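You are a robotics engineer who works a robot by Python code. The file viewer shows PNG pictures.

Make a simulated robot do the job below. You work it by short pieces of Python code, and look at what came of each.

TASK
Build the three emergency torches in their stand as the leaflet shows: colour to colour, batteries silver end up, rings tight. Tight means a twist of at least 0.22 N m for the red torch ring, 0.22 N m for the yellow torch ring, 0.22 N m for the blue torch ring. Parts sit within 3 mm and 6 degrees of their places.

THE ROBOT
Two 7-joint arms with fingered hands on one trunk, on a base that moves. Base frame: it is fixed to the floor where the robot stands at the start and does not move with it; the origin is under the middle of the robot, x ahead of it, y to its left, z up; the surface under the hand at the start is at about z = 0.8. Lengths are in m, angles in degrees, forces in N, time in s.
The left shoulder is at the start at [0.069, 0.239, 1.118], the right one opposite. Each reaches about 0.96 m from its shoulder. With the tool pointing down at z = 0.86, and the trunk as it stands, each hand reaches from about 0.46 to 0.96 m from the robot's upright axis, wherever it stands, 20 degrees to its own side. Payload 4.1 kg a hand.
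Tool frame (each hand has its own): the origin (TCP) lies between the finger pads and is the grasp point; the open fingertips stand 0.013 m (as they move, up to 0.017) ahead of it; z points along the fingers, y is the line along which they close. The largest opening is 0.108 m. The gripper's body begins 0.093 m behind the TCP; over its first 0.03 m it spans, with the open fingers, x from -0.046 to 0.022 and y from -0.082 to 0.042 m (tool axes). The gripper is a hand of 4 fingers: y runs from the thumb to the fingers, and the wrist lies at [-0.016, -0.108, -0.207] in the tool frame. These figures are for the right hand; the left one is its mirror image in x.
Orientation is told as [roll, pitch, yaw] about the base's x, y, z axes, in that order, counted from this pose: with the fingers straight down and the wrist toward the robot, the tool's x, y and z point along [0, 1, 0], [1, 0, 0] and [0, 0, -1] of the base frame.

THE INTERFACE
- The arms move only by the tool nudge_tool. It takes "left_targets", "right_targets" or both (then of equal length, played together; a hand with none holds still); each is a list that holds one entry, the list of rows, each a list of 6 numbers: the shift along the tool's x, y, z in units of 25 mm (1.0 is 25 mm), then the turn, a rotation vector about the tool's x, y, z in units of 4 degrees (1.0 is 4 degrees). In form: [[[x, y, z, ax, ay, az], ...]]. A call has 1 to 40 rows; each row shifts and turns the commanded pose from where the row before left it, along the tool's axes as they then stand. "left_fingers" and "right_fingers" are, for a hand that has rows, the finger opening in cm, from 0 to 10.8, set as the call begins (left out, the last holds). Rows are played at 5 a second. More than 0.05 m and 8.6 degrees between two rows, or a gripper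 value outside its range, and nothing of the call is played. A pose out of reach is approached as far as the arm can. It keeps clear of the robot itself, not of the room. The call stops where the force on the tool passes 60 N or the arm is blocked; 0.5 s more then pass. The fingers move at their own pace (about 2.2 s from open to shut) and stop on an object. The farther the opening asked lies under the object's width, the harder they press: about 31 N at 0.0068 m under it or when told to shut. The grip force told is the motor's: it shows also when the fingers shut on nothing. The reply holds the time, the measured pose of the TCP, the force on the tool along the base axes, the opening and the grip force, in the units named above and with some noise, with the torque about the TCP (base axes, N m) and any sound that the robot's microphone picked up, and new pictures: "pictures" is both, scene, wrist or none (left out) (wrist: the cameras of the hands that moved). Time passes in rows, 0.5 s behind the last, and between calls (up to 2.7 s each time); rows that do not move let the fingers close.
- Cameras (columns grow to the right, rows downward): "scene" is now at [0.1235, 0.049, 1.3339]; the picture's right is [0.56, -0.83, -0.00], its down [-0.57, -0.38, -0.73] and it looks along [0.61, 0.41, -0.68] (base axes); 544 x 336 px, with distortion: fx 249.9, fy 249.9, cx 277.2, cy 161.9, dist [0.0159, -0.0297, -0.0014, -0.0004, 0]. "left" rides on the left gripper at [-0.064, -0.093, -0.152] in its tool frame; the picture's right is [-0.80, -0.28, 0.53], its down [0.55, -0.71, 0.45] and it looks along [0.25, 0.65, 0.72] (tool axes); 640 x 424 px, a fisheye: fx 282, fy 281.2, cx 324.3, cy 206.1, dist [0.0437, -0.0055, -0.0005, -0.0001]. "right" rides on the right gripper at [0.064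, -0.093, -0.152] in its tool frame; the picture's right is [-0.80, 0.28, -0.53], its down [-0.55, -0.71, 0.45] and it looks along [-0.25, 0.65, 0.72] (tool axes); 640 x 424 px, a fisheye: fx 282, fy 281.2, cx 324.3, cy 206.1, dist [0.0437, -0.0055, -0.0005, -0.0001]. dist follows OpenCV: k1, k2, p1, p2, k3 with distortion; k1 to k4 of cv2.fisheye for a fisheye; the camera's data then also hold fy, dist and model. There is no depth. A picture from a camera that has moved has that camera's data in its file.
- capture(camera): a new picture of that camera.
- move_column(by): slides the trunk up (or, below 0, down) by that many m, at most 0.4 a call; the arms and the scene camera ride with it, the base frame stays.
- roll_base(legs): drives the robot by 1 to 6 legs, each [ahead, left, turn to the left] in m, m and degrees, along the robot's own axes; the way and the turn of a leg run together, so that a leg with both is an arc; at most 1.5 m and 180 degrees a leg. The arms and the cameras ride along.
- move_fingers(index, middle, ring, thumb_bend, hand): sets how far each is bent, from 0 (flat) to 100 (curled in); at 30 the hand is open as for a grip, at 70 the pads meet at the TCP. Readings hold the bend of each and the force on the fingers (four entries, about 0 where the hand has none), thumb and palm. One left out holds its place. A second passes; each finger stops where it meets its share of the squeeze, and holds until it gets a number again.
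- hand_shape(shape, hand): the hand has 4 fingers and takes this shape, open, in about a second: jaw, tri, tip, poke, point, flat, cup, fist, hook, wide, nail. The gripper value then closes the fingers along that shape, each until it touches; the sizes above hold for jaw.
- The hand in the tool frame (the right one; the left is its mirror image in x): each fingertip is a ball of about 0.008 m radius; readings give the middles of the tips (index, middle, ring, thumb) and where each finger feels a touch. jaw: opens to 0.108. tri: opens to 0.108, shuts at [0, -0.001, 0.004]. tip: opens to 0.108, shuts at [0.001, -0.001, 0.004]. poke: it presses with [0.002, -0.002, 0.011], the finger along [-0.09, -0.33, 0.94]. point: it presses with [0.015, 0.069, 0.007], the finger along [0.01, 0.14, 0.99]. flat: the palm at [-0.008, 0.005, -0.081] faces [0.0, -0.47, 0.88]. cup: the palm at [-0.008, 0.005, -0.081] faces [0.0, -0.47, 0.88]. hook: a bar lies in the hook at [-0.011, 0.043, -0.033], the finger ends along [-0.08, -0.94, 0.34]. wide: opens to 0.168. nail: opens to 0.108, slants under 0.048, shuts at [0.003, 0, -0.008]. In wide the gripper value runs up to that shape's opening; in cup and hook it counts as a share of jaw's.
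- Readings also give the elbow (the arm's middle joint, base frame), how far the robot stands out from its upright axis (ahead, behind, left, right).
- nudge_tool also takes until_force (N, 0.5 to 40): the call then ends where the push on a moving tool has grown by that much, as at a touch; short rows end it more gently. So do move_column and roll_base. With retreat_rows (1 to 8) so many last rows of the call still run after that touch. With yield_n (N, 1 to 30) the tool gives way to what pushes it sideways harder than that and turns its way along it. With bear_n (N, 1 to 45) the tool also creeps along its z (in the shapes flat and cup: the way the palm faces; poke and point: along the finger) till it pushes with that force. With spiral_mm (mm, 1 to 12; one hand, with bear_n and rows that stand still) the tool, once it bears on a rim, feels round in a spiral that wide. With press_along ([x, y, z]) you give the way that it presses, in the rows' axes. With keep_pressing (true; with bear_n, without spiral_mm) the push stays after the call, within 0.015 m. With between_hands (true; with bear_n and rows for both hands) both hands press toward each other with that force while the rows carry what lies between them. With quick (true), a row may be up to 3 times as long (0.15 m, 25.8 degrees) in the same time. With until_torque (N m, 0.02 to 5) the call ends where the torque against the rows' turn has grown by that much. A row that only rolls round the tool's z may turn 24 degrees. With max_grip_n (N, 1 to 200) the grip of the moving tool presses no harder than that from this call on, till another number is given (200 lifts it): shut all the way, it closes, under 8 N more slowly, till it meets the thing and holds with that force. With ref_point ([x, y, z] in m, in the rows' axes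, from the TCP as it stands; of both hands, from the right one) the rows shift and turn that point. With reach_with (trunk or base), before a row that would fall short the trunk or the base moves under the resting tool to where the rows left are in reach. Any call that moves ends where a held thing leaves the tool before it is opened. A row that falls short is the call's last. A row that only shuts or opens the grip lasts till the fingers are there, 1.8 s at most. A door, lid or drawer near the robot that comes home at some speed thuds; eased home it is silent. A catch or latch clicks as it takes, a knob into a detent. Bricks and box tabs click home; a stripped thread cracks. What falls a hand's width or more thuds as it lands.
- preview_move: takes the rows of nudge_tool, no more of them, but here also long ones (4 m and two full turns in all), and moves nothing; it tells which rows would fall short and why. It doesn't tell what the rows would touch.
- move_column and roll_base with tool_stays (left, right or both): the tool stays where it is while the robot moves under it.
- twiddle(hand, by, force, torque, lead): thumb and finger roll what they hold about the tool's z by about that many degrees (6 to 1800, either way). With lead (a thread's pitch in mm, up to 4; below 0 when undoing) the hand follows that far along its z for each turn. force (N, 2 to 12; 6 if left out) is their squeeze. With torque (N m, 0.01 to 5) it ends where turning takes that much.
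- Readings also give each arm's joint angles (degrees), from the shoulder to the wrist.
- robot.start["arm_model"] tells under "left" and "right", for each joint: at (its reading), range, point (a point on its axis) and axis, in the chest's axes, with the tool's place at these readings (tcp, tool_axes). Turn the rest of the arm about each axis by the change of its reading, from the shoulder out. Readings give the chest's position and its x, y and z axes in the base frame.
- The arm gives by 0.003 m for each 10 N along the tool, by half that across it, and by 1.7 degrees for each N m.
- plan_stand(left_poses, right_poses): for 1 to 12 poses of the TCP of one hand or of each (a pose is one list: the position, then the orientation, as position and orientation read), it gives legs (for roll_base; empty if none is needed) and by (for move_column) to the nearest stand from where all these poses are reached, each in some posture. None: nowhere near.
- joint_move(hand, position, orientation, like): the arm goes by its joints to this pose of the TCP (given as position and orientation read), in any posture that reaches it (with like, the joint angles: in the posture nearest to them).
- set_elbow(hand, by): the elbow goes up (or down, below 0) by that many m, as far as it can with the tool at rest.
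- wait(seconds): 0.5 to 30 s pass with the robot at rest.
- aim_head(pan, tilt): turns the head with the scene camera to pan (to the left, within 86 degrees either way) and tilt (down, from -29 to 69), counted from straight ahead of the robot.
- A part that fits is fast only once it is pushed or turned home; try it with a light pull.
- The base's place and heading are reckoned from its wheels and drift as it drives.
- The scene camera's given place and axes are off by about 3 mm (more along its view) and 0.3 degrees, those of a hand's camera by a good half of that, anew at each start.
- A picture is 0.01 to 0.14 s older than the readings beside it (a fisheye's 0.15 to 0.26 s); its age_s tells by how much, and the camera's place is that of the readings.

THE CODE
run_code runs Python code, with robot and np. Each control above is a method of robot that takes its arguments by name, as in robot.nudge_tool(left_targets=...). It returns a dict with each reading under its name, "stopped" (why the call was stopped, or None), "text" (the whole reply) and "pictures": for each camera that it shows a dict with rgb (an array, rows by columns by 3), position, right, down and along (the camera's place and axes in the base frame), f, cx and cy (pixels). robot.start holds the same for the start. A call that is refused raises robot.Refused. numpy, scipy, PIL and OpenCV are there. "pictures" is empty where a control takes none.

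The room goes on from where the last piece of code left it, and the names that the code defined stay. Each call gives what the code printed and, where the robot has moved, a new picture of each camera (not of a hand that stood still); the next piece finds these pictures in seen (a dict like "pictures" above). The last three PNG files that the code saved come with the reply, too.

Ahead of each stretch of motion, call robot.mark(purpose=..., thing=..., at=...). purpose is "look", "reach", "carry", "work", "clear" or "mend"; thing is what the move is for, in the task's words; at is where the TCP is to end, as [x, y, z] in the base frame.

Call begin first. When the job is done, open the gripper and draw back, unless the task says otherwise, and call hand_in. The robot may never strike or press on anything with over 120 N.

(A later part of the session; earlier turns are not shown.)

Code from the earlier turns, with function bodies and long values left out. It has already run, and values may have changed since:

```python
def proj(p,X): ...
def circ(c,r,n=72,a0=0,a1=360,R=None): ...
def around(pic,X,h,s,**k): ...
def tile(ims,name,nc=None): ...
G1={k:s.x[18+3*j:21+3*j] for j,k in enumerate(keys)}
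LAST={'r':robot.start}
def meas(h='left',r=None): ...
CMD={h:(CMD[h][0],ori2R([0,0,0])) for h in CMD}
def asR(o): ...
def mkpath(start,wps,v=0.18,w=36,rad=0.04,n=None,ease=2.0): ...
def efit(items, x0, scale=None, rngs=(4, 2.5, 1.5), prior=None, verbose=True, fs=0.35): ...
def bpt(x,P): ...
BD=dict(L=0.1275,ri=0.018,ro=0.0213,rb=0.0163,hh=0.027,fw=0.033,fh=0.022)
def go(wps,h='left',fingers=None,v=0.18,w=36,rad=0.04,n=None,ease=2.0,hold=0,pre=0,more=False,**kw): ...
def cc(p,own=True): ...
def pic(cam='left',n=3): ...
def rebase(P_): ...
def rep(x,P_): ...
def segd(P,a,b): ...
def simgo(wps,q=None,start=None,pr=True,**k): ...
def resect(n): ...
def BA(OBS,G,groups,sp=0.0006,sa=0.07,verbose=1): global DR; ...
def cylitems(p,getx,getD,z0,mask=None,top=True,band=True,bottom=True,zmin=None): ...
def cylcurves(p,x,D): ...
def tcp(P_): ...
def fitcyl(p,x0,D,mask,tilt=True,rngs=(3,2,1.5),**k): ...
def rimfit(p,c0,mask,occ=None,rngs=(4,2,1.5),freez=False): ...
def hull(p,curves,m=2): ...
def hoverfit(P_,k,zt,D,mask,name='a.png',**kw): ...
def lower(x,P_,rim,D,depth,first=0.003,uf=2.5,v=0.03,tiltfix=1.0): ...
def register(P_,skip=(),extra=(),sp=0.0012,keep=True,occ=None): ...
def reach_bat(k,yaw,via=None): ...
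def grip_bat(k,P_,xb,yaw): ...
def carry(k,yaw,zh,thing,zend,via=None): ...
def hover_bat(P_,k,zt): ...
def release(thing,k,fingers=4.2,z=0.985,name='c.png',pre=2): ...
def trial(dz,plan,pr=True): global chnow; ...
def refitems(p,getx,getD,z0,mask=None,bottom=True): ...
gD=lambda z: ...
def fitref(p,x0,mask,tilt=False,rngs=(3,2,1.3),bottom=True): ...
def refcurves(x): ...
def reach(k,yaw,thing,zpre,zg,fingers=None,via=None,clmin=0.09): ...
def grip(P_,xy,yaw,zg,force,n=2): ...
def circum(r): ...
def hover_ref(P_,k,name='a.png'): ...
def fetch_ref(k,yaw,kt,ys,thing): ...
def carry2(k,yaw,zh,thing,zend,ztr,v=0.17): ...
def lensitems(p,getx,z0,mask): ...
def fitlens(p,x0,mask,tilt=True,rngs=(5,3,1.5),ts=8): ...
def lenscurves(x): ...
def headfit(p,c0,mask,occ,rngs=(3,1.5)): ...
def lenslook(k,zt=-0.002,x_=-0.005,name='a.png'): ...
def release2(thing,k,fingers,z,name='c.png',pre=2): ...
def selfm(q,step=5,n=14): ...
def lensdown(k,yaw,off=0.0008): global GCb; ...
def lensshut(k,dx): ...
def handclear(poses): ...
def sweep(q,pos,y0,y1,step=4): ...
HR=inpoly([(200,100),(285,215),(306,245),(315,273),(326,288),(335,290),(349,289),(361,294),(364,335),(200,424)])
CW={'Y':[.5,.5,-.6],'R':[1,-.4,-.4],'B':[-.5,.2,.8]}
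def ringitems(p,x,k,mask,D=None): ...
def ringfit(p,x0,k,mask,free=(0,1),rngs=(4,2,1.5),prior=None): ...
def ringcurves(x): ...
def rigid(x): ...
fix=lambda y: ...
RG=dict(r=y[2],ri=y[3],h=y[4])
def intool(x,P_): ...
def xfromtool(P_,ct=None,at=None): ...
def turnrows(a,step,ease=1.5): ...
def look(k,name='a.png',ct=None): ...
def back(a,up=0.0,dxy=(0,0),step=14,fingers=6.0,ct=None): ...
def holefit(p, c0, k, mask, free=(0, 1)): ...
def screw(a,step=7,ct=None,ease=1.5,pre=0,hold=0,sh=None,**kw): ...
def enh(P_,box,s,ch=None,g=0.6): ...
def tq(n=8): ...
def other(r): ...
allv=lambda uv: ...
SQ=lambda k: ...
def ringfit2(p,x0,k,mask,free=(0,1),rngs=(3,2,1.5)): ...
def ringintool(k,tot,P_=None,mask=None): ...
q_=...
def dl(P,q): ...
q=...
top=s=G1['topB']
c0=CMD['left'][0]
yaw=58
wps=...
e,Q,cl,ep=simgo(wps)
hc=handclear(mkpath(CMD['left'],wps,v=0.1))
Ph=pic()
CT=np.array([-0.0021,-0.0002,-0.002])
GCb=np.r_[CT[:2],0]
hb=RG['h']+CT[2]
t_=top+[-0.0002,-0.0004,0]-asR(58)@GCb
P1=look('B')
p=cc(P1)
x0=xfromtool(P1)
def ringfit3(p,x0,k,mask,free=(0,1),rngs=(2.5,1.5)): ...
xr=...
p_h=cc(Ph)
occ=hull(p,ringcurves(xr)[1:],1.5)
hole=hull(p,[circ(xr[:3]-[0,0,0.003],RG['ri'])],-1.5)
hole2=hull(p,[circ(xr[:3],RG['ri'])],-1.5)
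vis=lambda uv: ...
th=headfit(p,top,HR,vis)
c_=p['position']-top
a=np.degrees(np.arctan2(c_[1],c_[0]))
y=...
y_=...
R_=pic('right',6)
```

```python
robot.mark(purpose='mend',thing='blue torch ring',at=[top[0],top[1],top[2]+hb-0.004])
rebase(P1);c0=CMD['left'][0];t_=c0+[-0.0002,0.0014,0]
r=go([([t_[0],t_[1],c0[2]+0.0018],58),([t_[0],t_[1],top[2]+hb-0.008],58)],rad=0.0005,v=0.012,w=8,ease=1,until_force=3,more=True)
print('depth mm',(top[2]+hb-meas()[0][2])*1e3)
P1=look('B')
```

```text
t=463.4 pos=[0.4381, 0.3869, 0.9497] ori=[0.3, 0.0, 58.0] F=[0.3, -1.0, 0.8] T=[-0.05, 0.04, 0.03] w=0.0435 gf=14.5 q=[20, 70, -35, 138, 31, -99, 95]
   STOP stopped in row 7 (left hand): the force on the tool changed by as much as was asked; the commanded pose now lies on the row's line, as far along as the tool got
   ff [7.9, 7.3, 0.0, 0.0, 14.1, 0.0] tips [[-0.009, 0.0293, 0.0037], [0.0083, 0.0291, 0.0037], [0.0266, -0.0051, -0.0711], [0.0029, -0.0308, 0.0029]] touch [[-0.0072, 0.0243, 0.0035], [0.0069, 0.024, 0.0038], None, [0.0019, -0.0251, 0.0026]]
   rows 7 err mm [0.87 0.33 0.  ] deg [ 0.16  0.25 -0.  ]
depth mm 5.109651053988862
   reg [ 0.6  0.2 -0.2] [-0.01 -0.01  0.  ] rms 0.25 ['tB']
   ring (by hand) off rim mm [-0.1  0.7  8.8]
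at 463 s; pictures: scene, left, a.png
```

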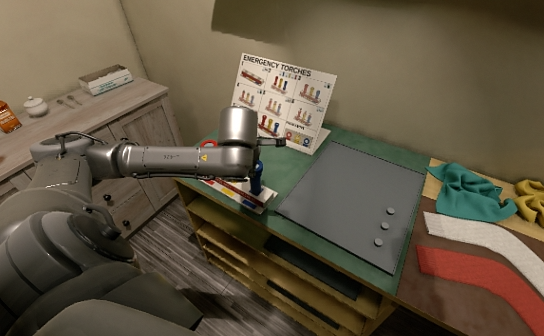

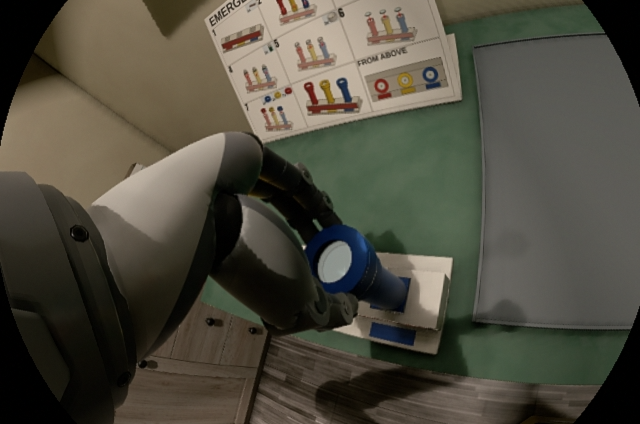

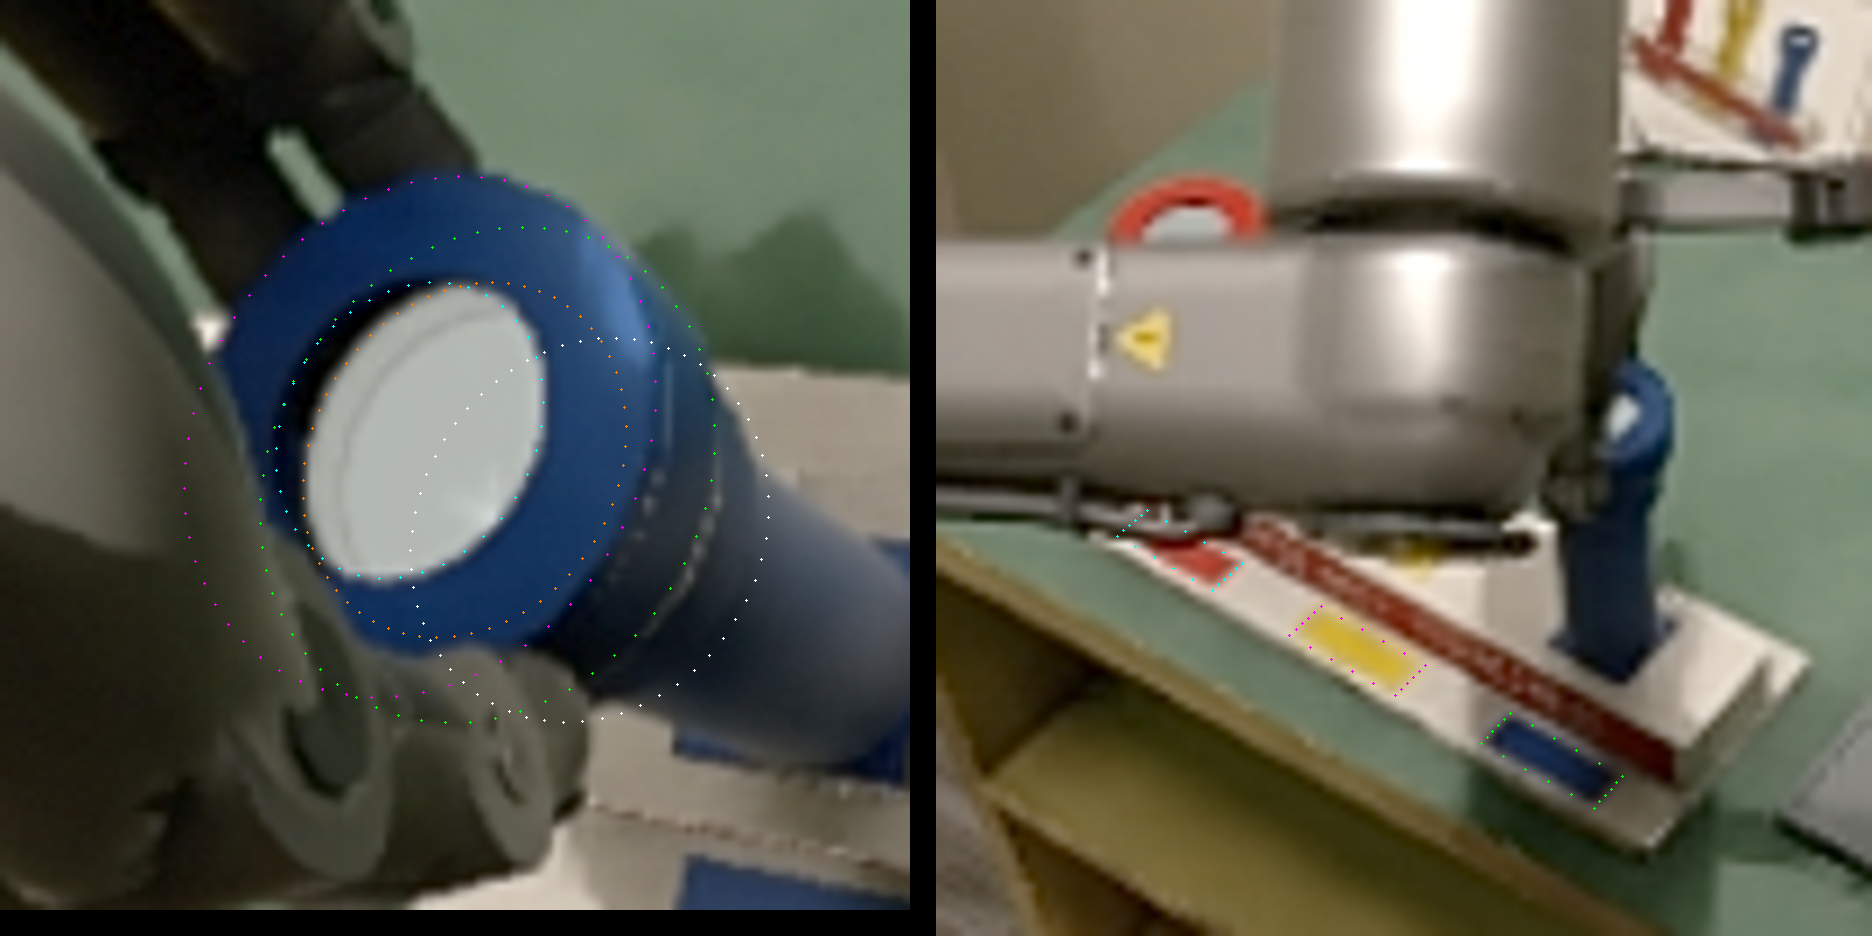

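```python
q=np.array(LAST['r']['left_joint angles']);y_,q_,EL,rate,j=sweep(q,meas()[0],58,-140,step=2);print(y_,q_.round(0));assert y_<=-131
robot.mark(purpose='work',thing='blue torch ring',at=[top[0],top[1],0.942])
C1=CT+[0.0005,0,0]
r=screw(188,8,ct=C1,bear_n=4,until_torque=0.12);print(other(r))
TOT=58-r['left_orientation'][2]
P1=look('B')
```

```text
-130.0 [  46.   67.  -39.   98.  115. -111. -106.]
Traceback (most recent call last):
  File "code151", line 1, in <module>
    q=np.array(LAST['r']['left_joint angles']);y_,q_,EL,rate,j=sweep(q,meas()[0],58,-140,step=2);print(y_,q_.round(0));assert y_<=-131
                                                                                                                              ^^^^^^^^
AssertionError
at 463 s; pictures: none, as the robot has not moved
```

```python
robot.mark(purpose='work',thing='blue torch ring',at=[top[0],top[1],0.942])
C1=CT+[0.0005,0,0]
r=screw(185,8,ct=C1,bear_n=4,until_torque=0.12);print(other(r))
TOT=58-r['left_orientation'][2]
P1=look('B')
q=np.array(r['left_joint angles']);y_,q_,EL,rate,j=sweep(q,meas()[0],-127,75,step=2);print(y_,q_.round(0),j)
```

```text
t=468.9 pos=[0.4403, 0.3838, 0.9485] ori=[-0.1, 0.1, -126.9] F=[-0.5, 0.6, 4.7] T=[0.0, 0.01, 0.04] w=0.0435 gf=14.4 q=[45, 67, -38, 99, 115, -109, -104]
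   ff [8.1, 6.1, 0.0, 0.0, 14.3, 0.1] tips [[-0.009, 0.0293, 0.0037], [0.0091, 0.0276, 0.004], [0.0266, -0.0051, -0.0711], [0.0034, -0.0299, 0.0027]] touch [[-0.0083, 0.0238, 0.0041], [0.0076, 0.0227, 0.0042], None, [0.0026, -0.0254, 0.0026]]
   rows 25 turned 184.9 dz mm -1.2
[]
   ring (by hand) off rim mm [ 1.3 -0.   8. ]
69.0 [  24.   66.  -36.  137.   31. -109.  104.] 6
at 469 s; pictures: scene, left, a.png
```

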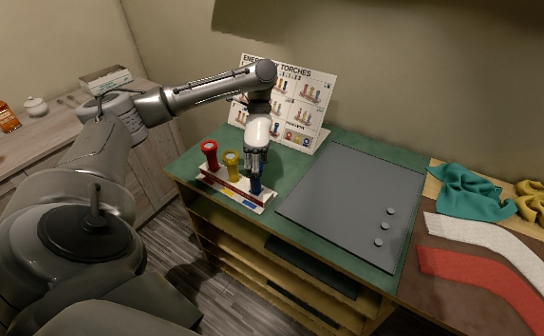

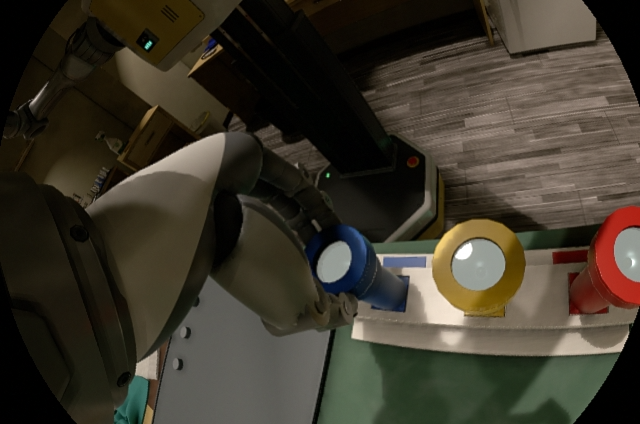

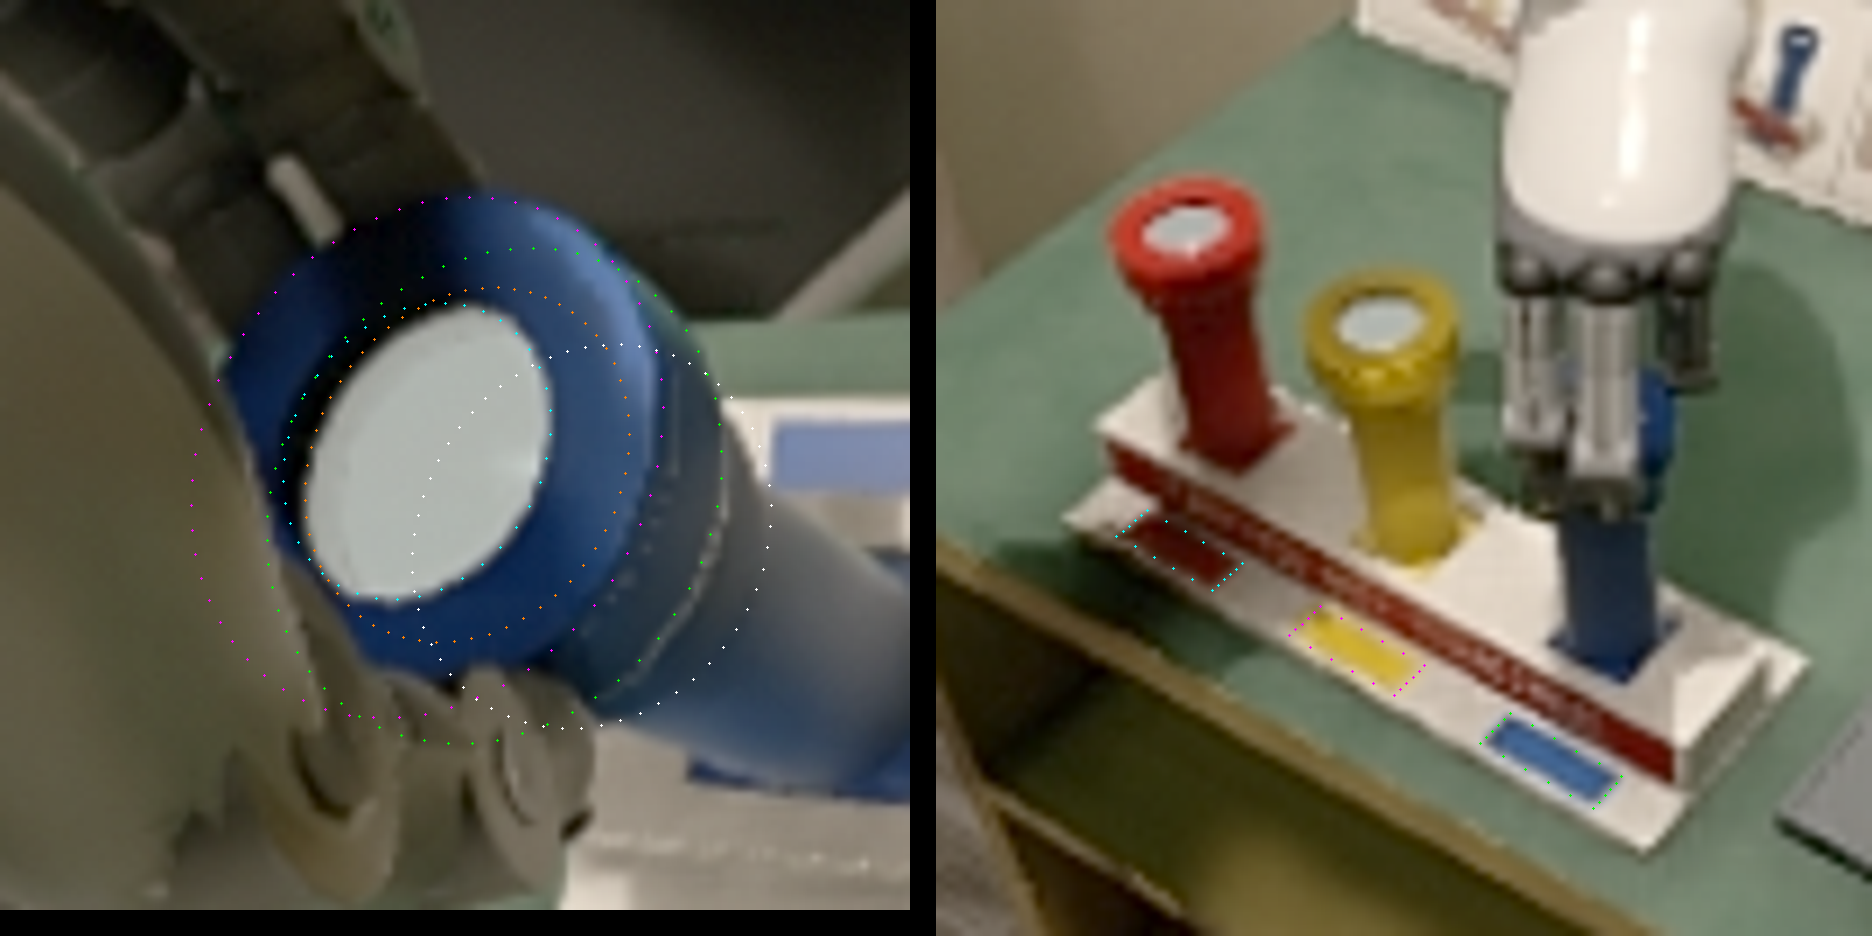

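```python
r=back(190,0.0006,(0.0019,-0.0011),ct=C1);y0=r['left_orientation'][2]
CT=np.array([0.0,-0.0002,-0.0035]);CR=np.array([0.0006,-0.0002,0])
r=screw(190,9,ct=CR,pre=1,left_fingers=0,max_grip_n=10,bear_n=3,until_torque=0.12);print(other(r))
TOT+=y0-r['left_orientation'][2]
P1=look('B');print(TOT)
```

```text
t=473.8 pos=[0.4408, 0.386, 0.9478] ori=[0.1, -0.3, 62.8] F=[0.8, 0.6, 0.1] T=[0.01, -0.03, -0.02] w=0.0598 gf=0.0 q=[24, 70, -39, 137, 31, -101, 102]
t=480.4 pos=[0.4407, 0.3849, 0.9462] ori=[0.0, -0.5, -127.0] F=[-1.7, 0.5, 2.9] T=[-0.01, 0.03, -0.01] w=0.0442 gf=10.2 q=[47, 68, -42, 98, 116, -107, -105]
   ff [4.8, 5.0, 0.1, 0.0, 8.8, 0.0] tips [[-0.0082, 0.0295, 0.004], [0.0086, 0.0285, 0.0037], [0.0272, -0.004, -0.0707], [0.0024, -0.0323, 0.0036]] touch [[-0.0074, 0.0232, 0.0038], [0.0073, 0.0239, 0.004], None, [0.0009, -0.026, 0.0037]]
   rows 24 turned 189.8 dz mm -1.6
[]
   ring (by hand) off rim mm [ 1.3 -0.7  4.7]
374.70000000000005
at 480 s; pictures: scene, left, a.png
```

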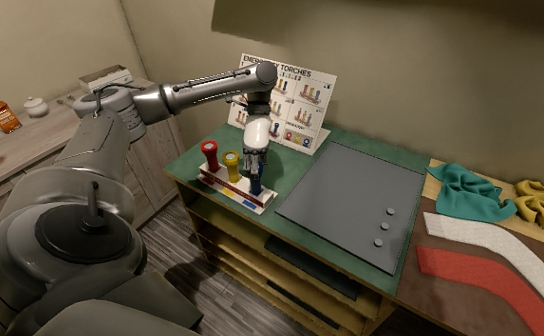

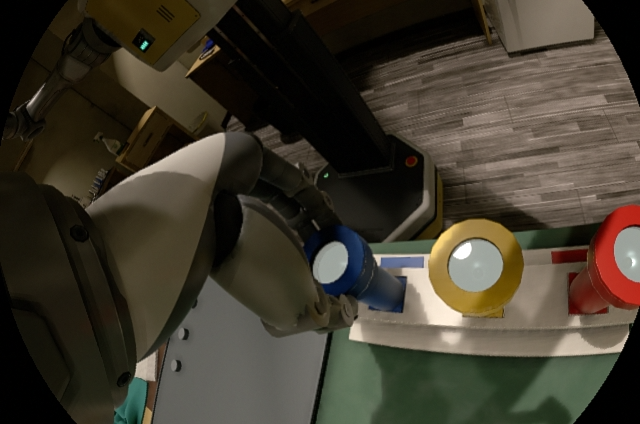

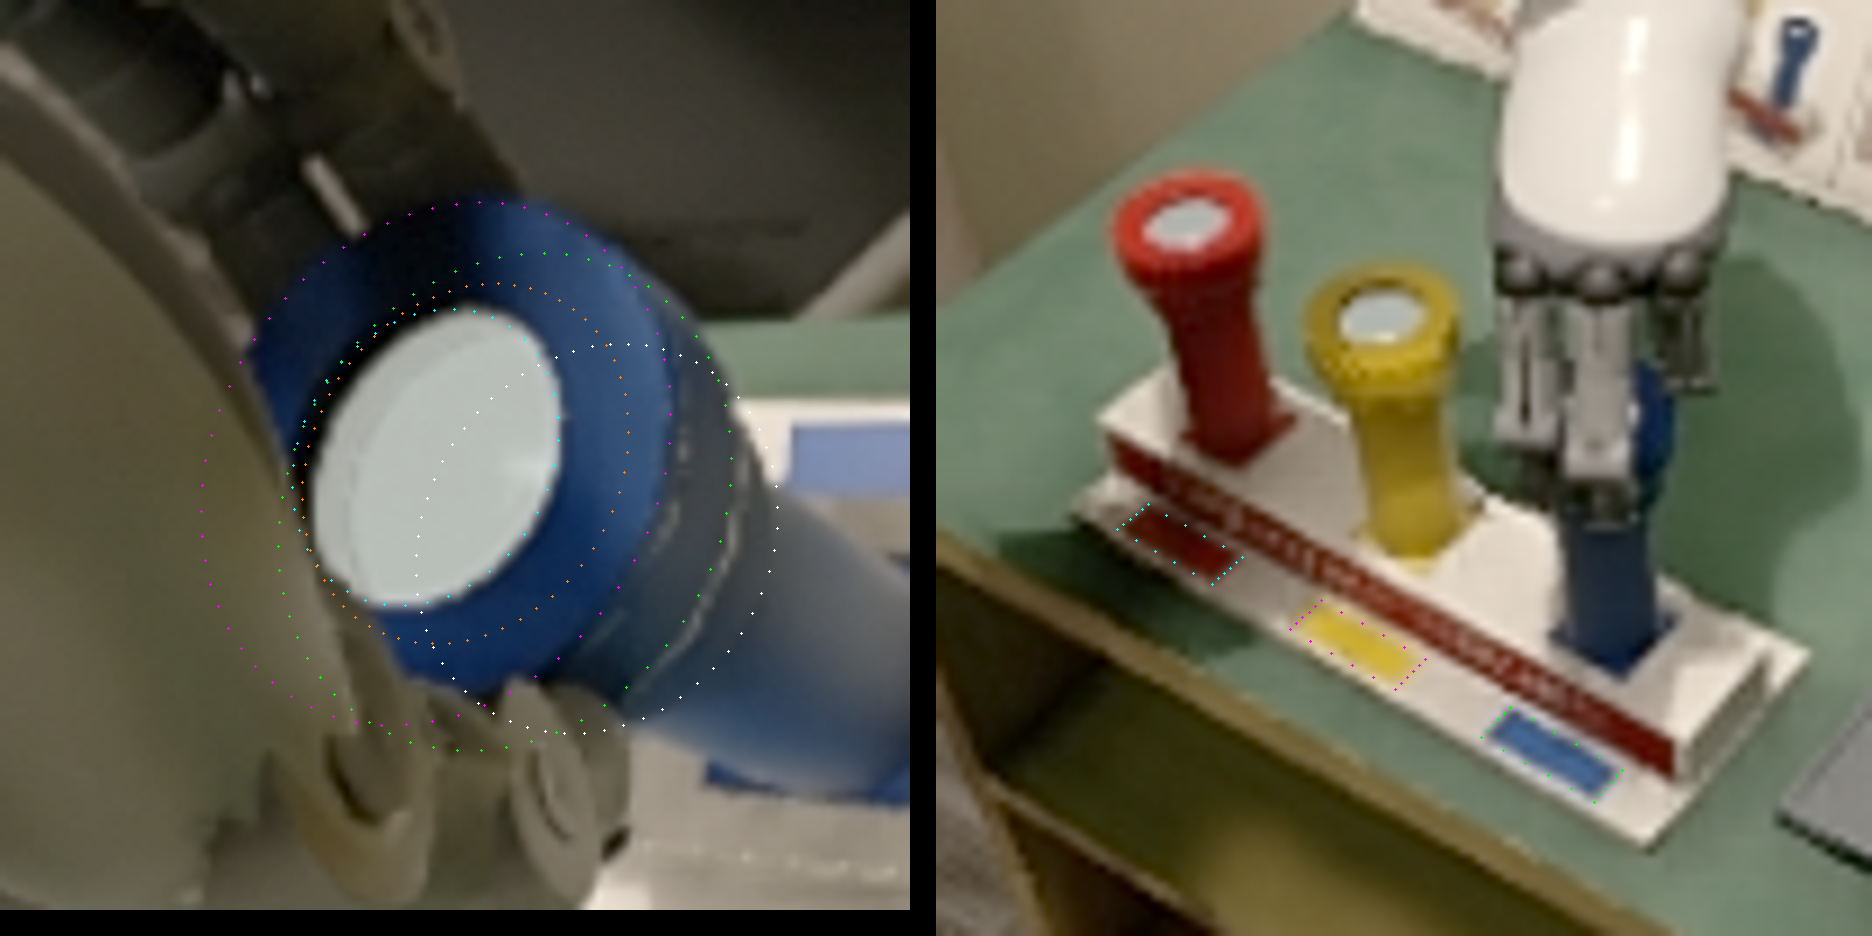

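```python
for i,(up,dxy) in enumerate([(0.0022,(-0.0007,0.0003)),(0.0018,(0,0))]):
    r=back(191,up,dxy,ct=CR);y0=r['left_orientation'][2]
    r=screw(191,9,ct=CR,pre=1,left_fingers=0,max_grip_n=10,bear_n=3,until_torque=0.12);print(other(r))
    TOT+=y0-r['left_orientation'][2]
    P1=look('B','ab'[i]+'.png');print(TOT)
    if r['stopped'] or np.hypot(*r['left_force'][:2])>2.8: break
```

```text
t=485.3 pos=[0.4379, 0.3857, 0.9469] ori=[0.0, 0.1, 64.0] F=[-0.4, -0.3, 0.1] T=[0.03, -0.05, -0.01] w=0.0602 gf=0.1 q=[26, 72, -42, 138, 32, -100, 105]
t=491.8 pos=[0.4393, 0.3862, 0.944] ori=[-0.2, 0.0, -127.4] F=[0.9, -1.1, 4.5] T=[-0.02, -0.02, 0.03] w=0.0434 gf=9.8 q=[48, 69, -45, 99, 116, -105, -106]
   ff [4.0, 5.0, 0.0, 0.1, 8.4, 0.1] tips [[-0.01, 0.0282, 0.004], [0.0087, 0.0293, 0.0037], [0.0268, -0.0055, -0.0708], [0.0036, -0.0324, 0.0032]] touch [[-0.0084, 0.023, 0.0051], [0.0089, 0.024, 0.0043], None, [0.0026, -0.0259, 0.0026]]
   rows 24 turned 191.4 dz mm -2.9
[]
   ring (by hand) off rim mm [ 0.6 -0.3  5.2]
566.1
t=496.7 pos=[0.4386, 0.3857, 0.9448] ori=[-0.1, -0.1, 63.9] F=[0.2, 0.2, 0.5] T=[0.01, -0.05, 0.02] w=0.06 gf=0.0 q=[24, 71, -41, 137, 31, -101, 104]
t=503.2 pos=[0.4389, 0.3868, 0.9432] ori=[0.0, -0.2, -127.5] F=[0.1, -1.4, 1.6] T=[-0.07, 0.07, 0.02] w=0.0426 gf=10.2 q=[47, 69, -43, 98, 116, -106, -106]
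   ff [5.5, 5.5, 0.1, 0.0, 9.6, 0.0] tips [[-0.0096, 0.0294, 0.0046], [0.0101, 0.0287, 0.0046], [0.0269, -0.0038, -0.0709], [0.0028, -0.0305, 0.0024]] touch [[-0.009, 0.0231, 0.0046], [0.0084, 0.0233, 0.0047], None, [0.0018, -0.0264, 0.0028]]
   rows 24 turned 191.4 dz mm -1.6
[]
   ring (by hand) off rim mm [1.6 1.9 2.5]
757.5
at 503 s; pictures: scene, a.png, b.png
```

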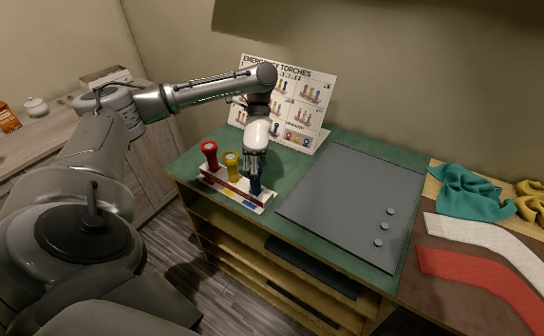

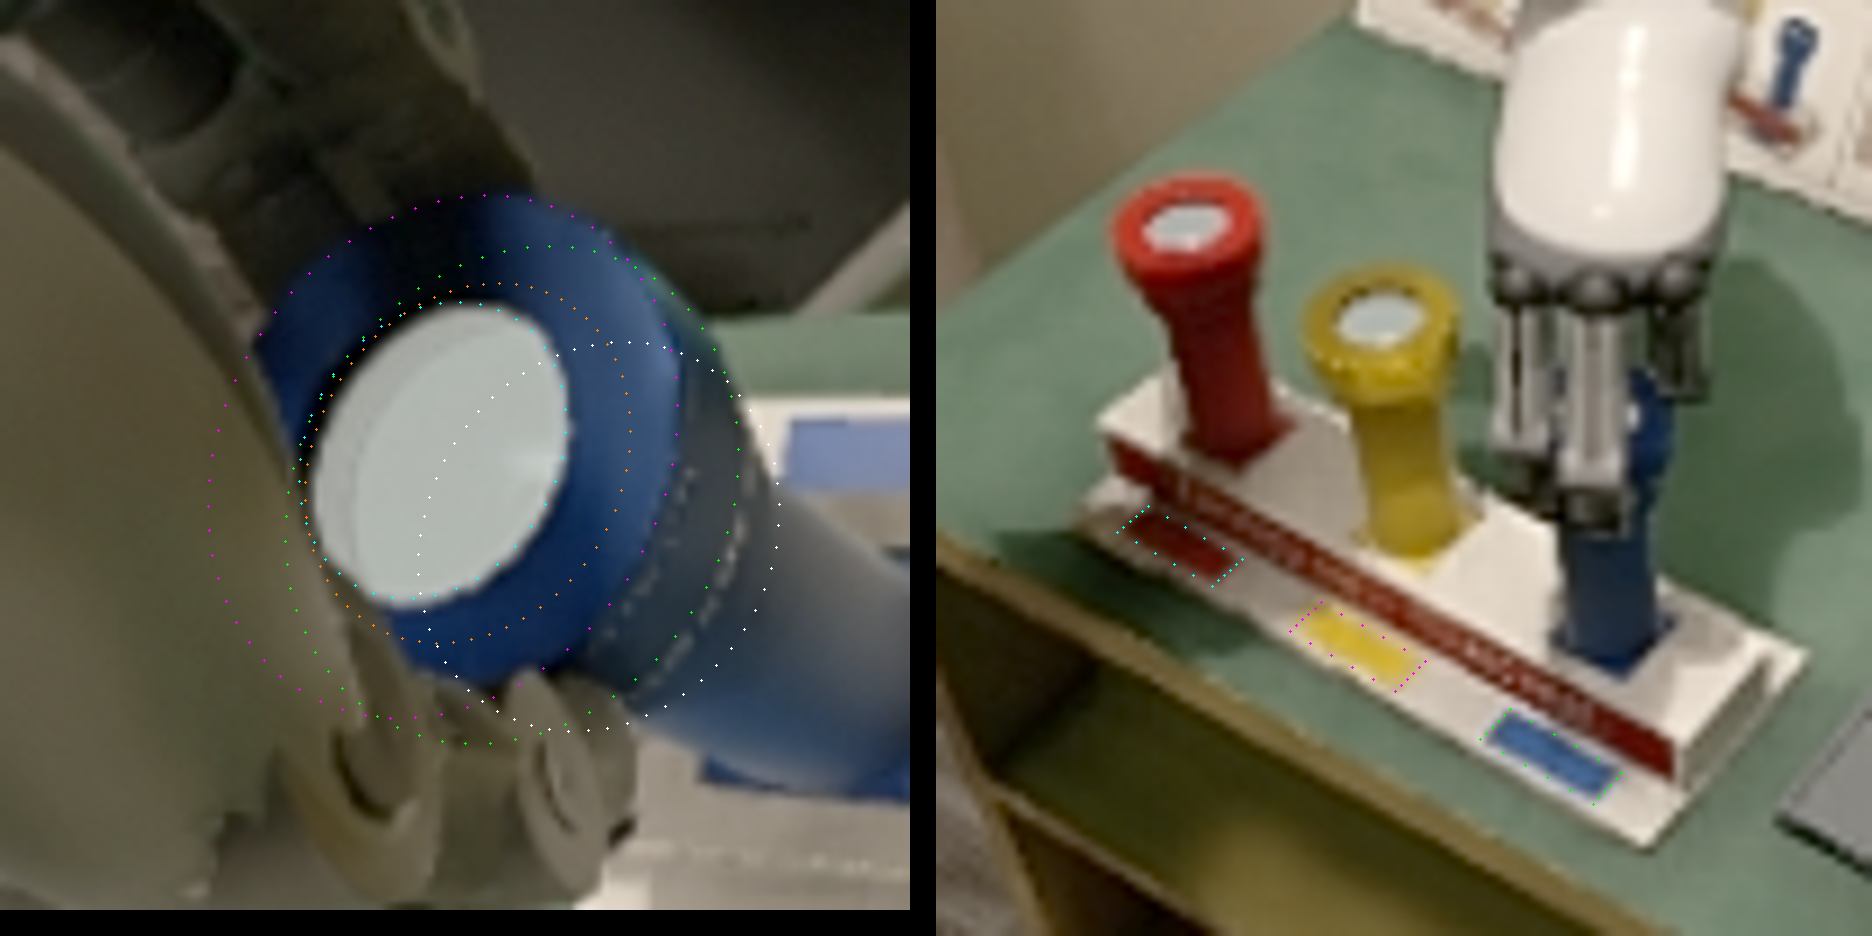

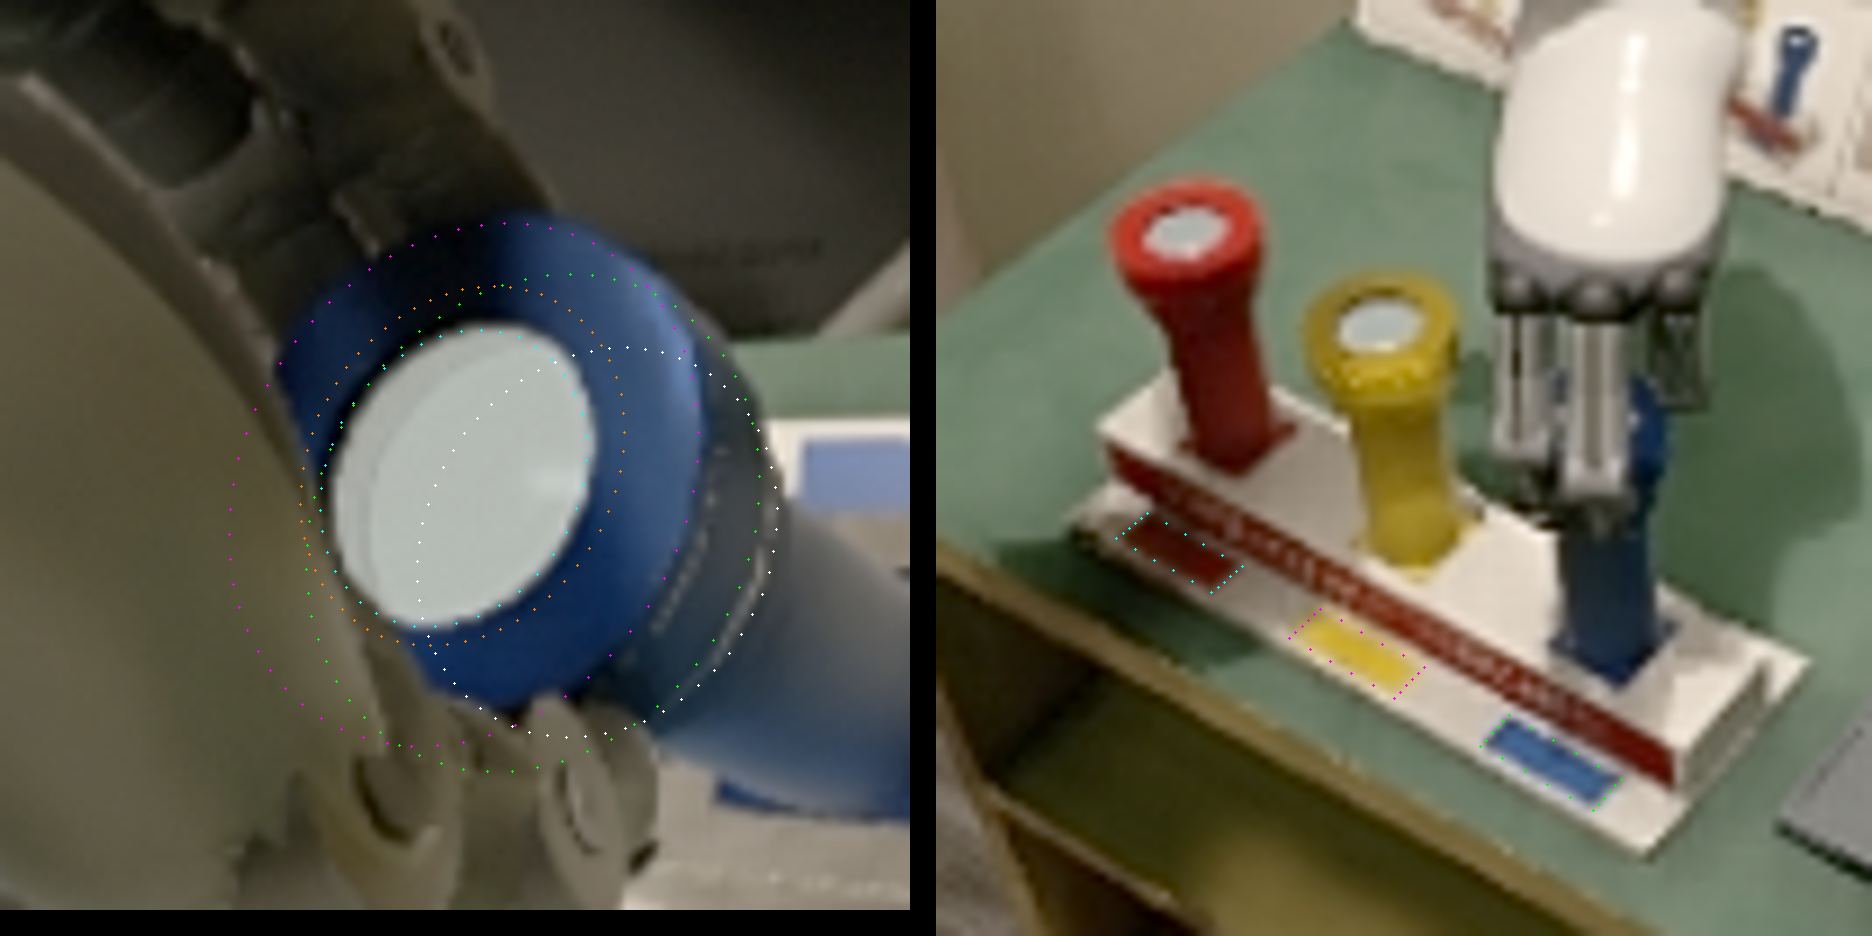

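```python
r=back(191.5,0.0022,(0,-0.0005),ct=CR);y0=r['left_orientation'][2]
r=screw(192.5,9,ct=CR,pre=1,left_fingers=0,max_grip_n=10,bear_n=3,until_torque=0.1);print(other(r))
TOT+=y0-r['left_orientation'][2]
P1=look('B','a.png');print(TOT)
if not r['stopped'] and np.hypot(*r['left_force'][:2])<2.8:
    r=back(193.5,0.002,(0,0),ct=CR);y0=r['left_orientation'][2]
    r=screw(185,6,ct=CR,pre=1,left_fingers=0,max_grip_n=16,bear_n=3,until_torque=0.1);print(other(r))
    TOT+=y0-r['left_orientation'][2]
    P1=look('B','b.png');print(TOT)
```

```text
t=508.0 pos=[0.4394, 0.3853, 0.9441] ori=[0.0, 0.0, 64.0] F=[0.0, -0.1, 0.7] T=[-0.02, -0.03, -0.02] w=0.0598 gf=0.0 q=[26, 73, -44, 138, 32, -100, 106]
t=514.5 pos=[0.4388, 0.3848, 0.9415] ori=[0.2, -0.1, -128.4] F=[0.8, 1.1, 4.4] T=[0.06, -0.02, 0.08] w=0.0437 gf=10.3 q=[49, 69, -46, 98, 116, -105, -108]
   ff [4.1, 4.1, 0.0, 0.1, 9.6, 0.0] tips [[-0.0102, 0.0287, 0.0039], [0.0106, 0.0301, 0.0043], [0.0268, -0.0046, -0.0708], [0.0023, -0.0315, 0.0027]] touch [[-0.0075, 0.0237, 0.0042], [0.0081, 0.0243, 0.0037], None, [0.0024, -0.0267, 0.0034]]
   rows 24 turned 192.4 dz mm -2.6
[]
   ring (by hand) off rim mm [0.9 0.4 2.6]
949.9
t=519.4 pos=[0.4391, 0.3847, 0.9423] ori=[-0.1, 0.0, 65.5] F=[0.2, 0.0, -0.1] T=[0.0, -0.01, -0.01] w=0.0598 gf=0.0 q=[26, 71, -42, 137, 32, -102, 106]
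t=527.1 pos=[0.4385, 0.3848, 0.9416] ori=[0.1, 0.0, -90.0] F=[1.5, -0.7, -0.3] T=[0.01, 0.0, 0.05] w=0.043 gf=15.8 q=[41, 78, -41, 103, 120, -82, -81]
   STOP stopped in row 29 (left hand): the torque grew by the amount asked; the commanded pose is now the measured one
   ff [7.8, 7.9, 0.0, 0.0, 14.9, 0.1] tips [[-0.0088, 0.0295, 0.0039], [0.0099, 0.0289, 0.004], [0.0271, -0.0042, -0.071], [0.0035, -0.0313, 0.0025]] touch [[-0.0078, 0.0238, 0.004], [0.0078, 0.0242, 0.0043], None, [0.0017, -0.0251, 0.0028]]
   rows 34 turned 155.5 dz mm -0.7
['stopped in row 29 (left hand): the torque grew by the amount asked; the commanded pose is now the measured one']
   reg [ 1.2 -1.  -0.6] [-0.07 -0.03 -0.08] rms 0.87 ['tB', 'tR', 'tY']
   ring (by hand) off rim mm [0.7 0.2 1.5]
1105.4
at 527 s; pictures: scene, left, a.png, b.png
```

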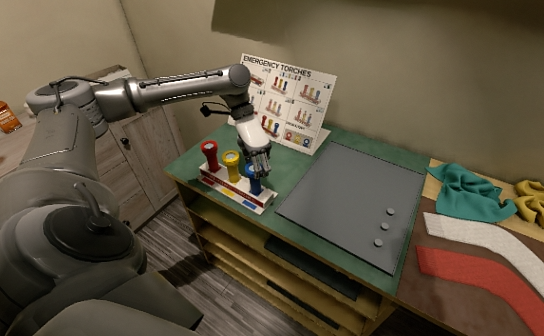

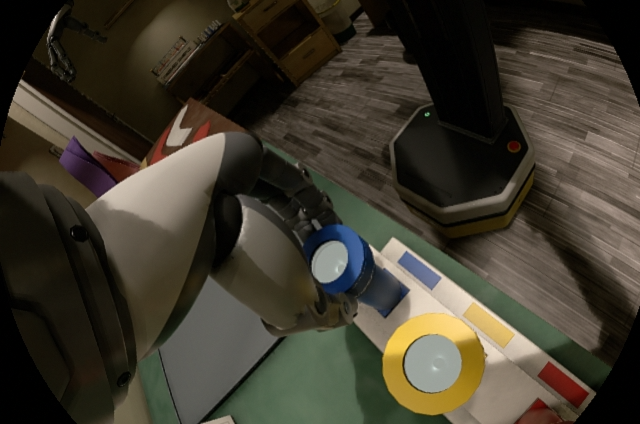

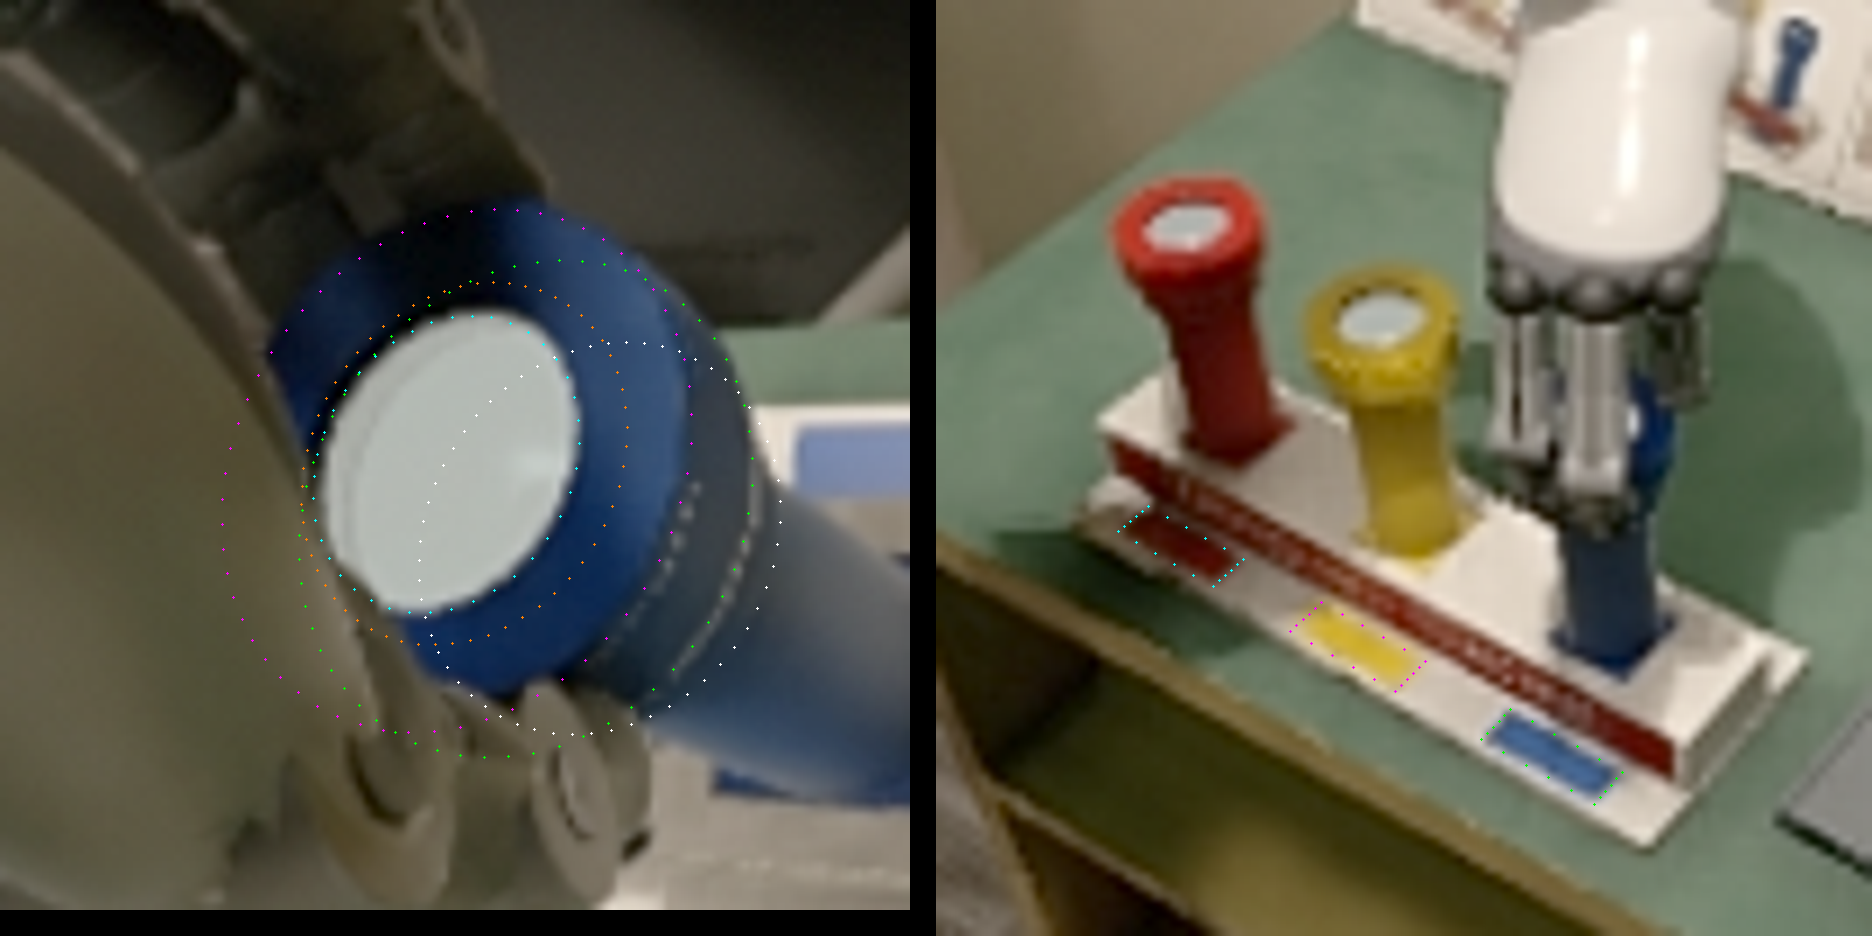

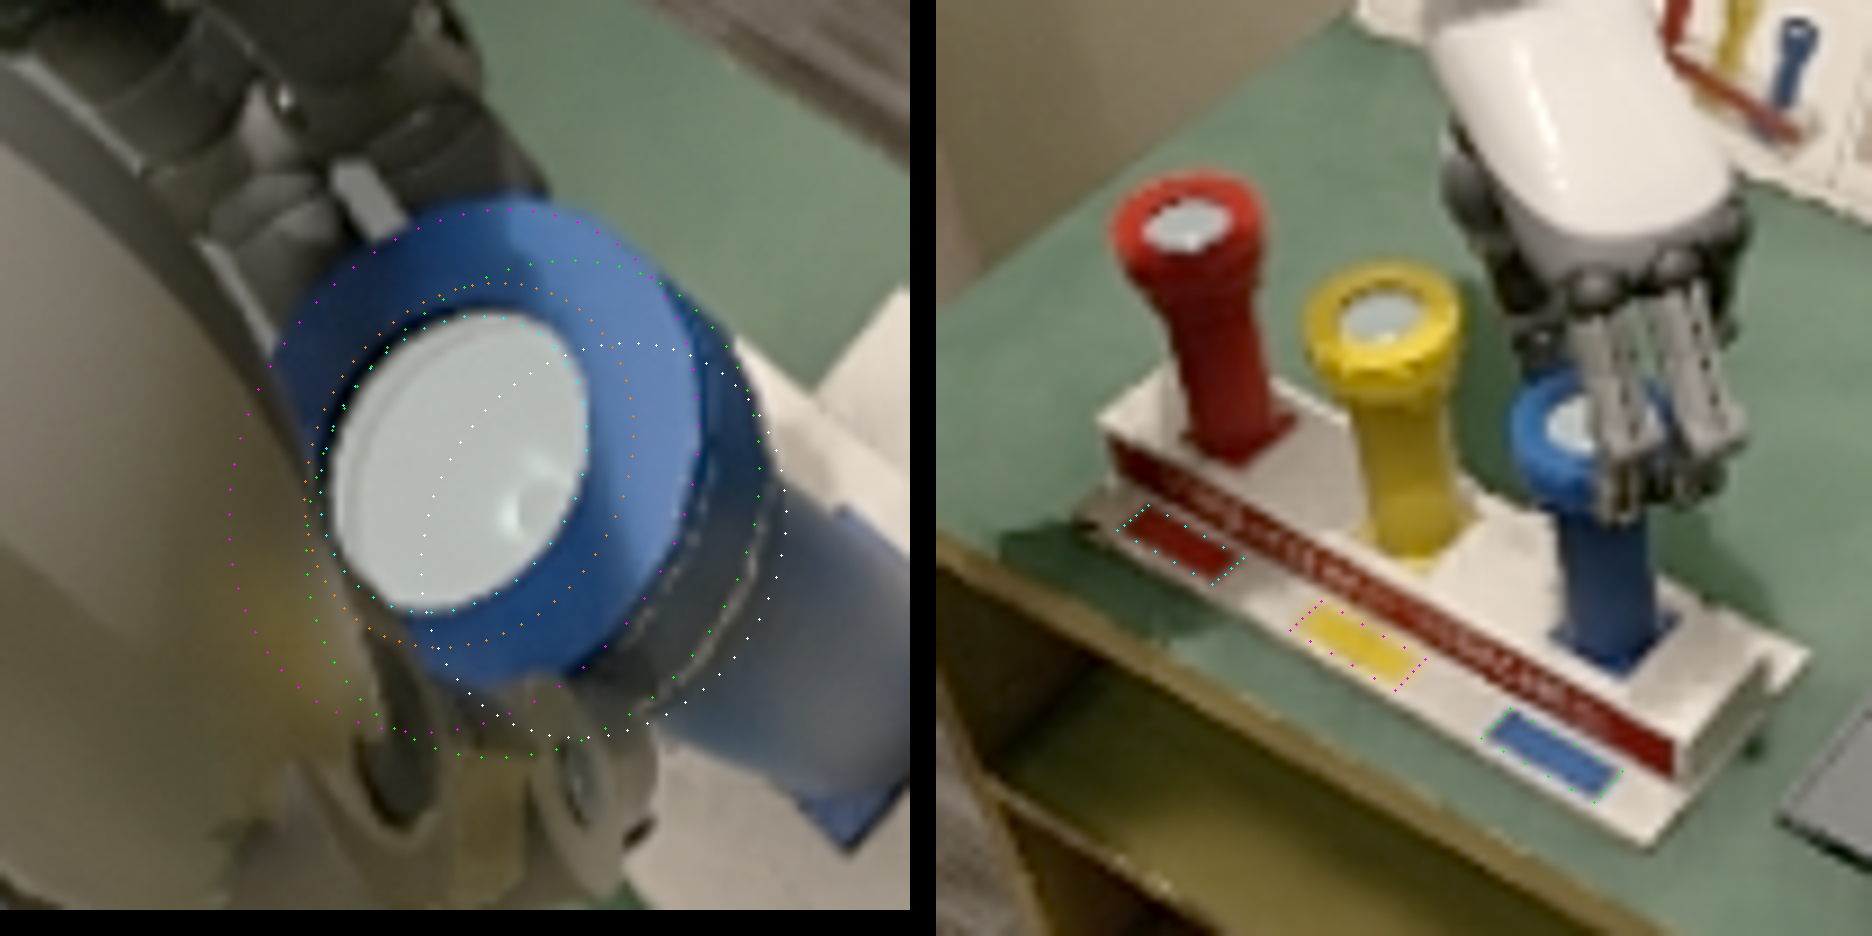

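```python
r=screw(22,2,ct=np.array([0.0,0,0]),ease=1,hold=1,bear_n=4,until_torque=0.37);print(other(r))
P1=look('B')
```

```text
t=532.6 pos=[0.4392, 0.3856, 0.9416] ori=[0.2, -0.1, -111.2] F=[1.4, -0.2, 4.0] T=[-0.06, -0.02, 0.36] w=0.0432 gf=16.3 q=[45, 72, -43, 99, 119, -96, -96]
   ff [7.5, 10.5, 0.1, 0.0, 15.6, 0.0] tips [[-0.0088, 0.0295, 0.0039], [0.0099, 0.0289, 0.004], [0.0271, -0.0042, -0.071], [0.0035, -0.0313, 0.0025]] touch [[-0.0071, 0.0244, 0.0037], [0.0063, 0.0243, 0.0038], None, [0.0019, -0.0247, 0.0035]]
   rows 13 turned 21.2 dz mm 0.0
[]
   reg [-0.8 -0.8  0.5] [-0.    0.    0.02] rms 0.73 ['tB', 'tR']
   ring (by hand) off rim mm [ 0.3 -0.2  1.2]
at 533 s; pictures: scene, left, a.png
```

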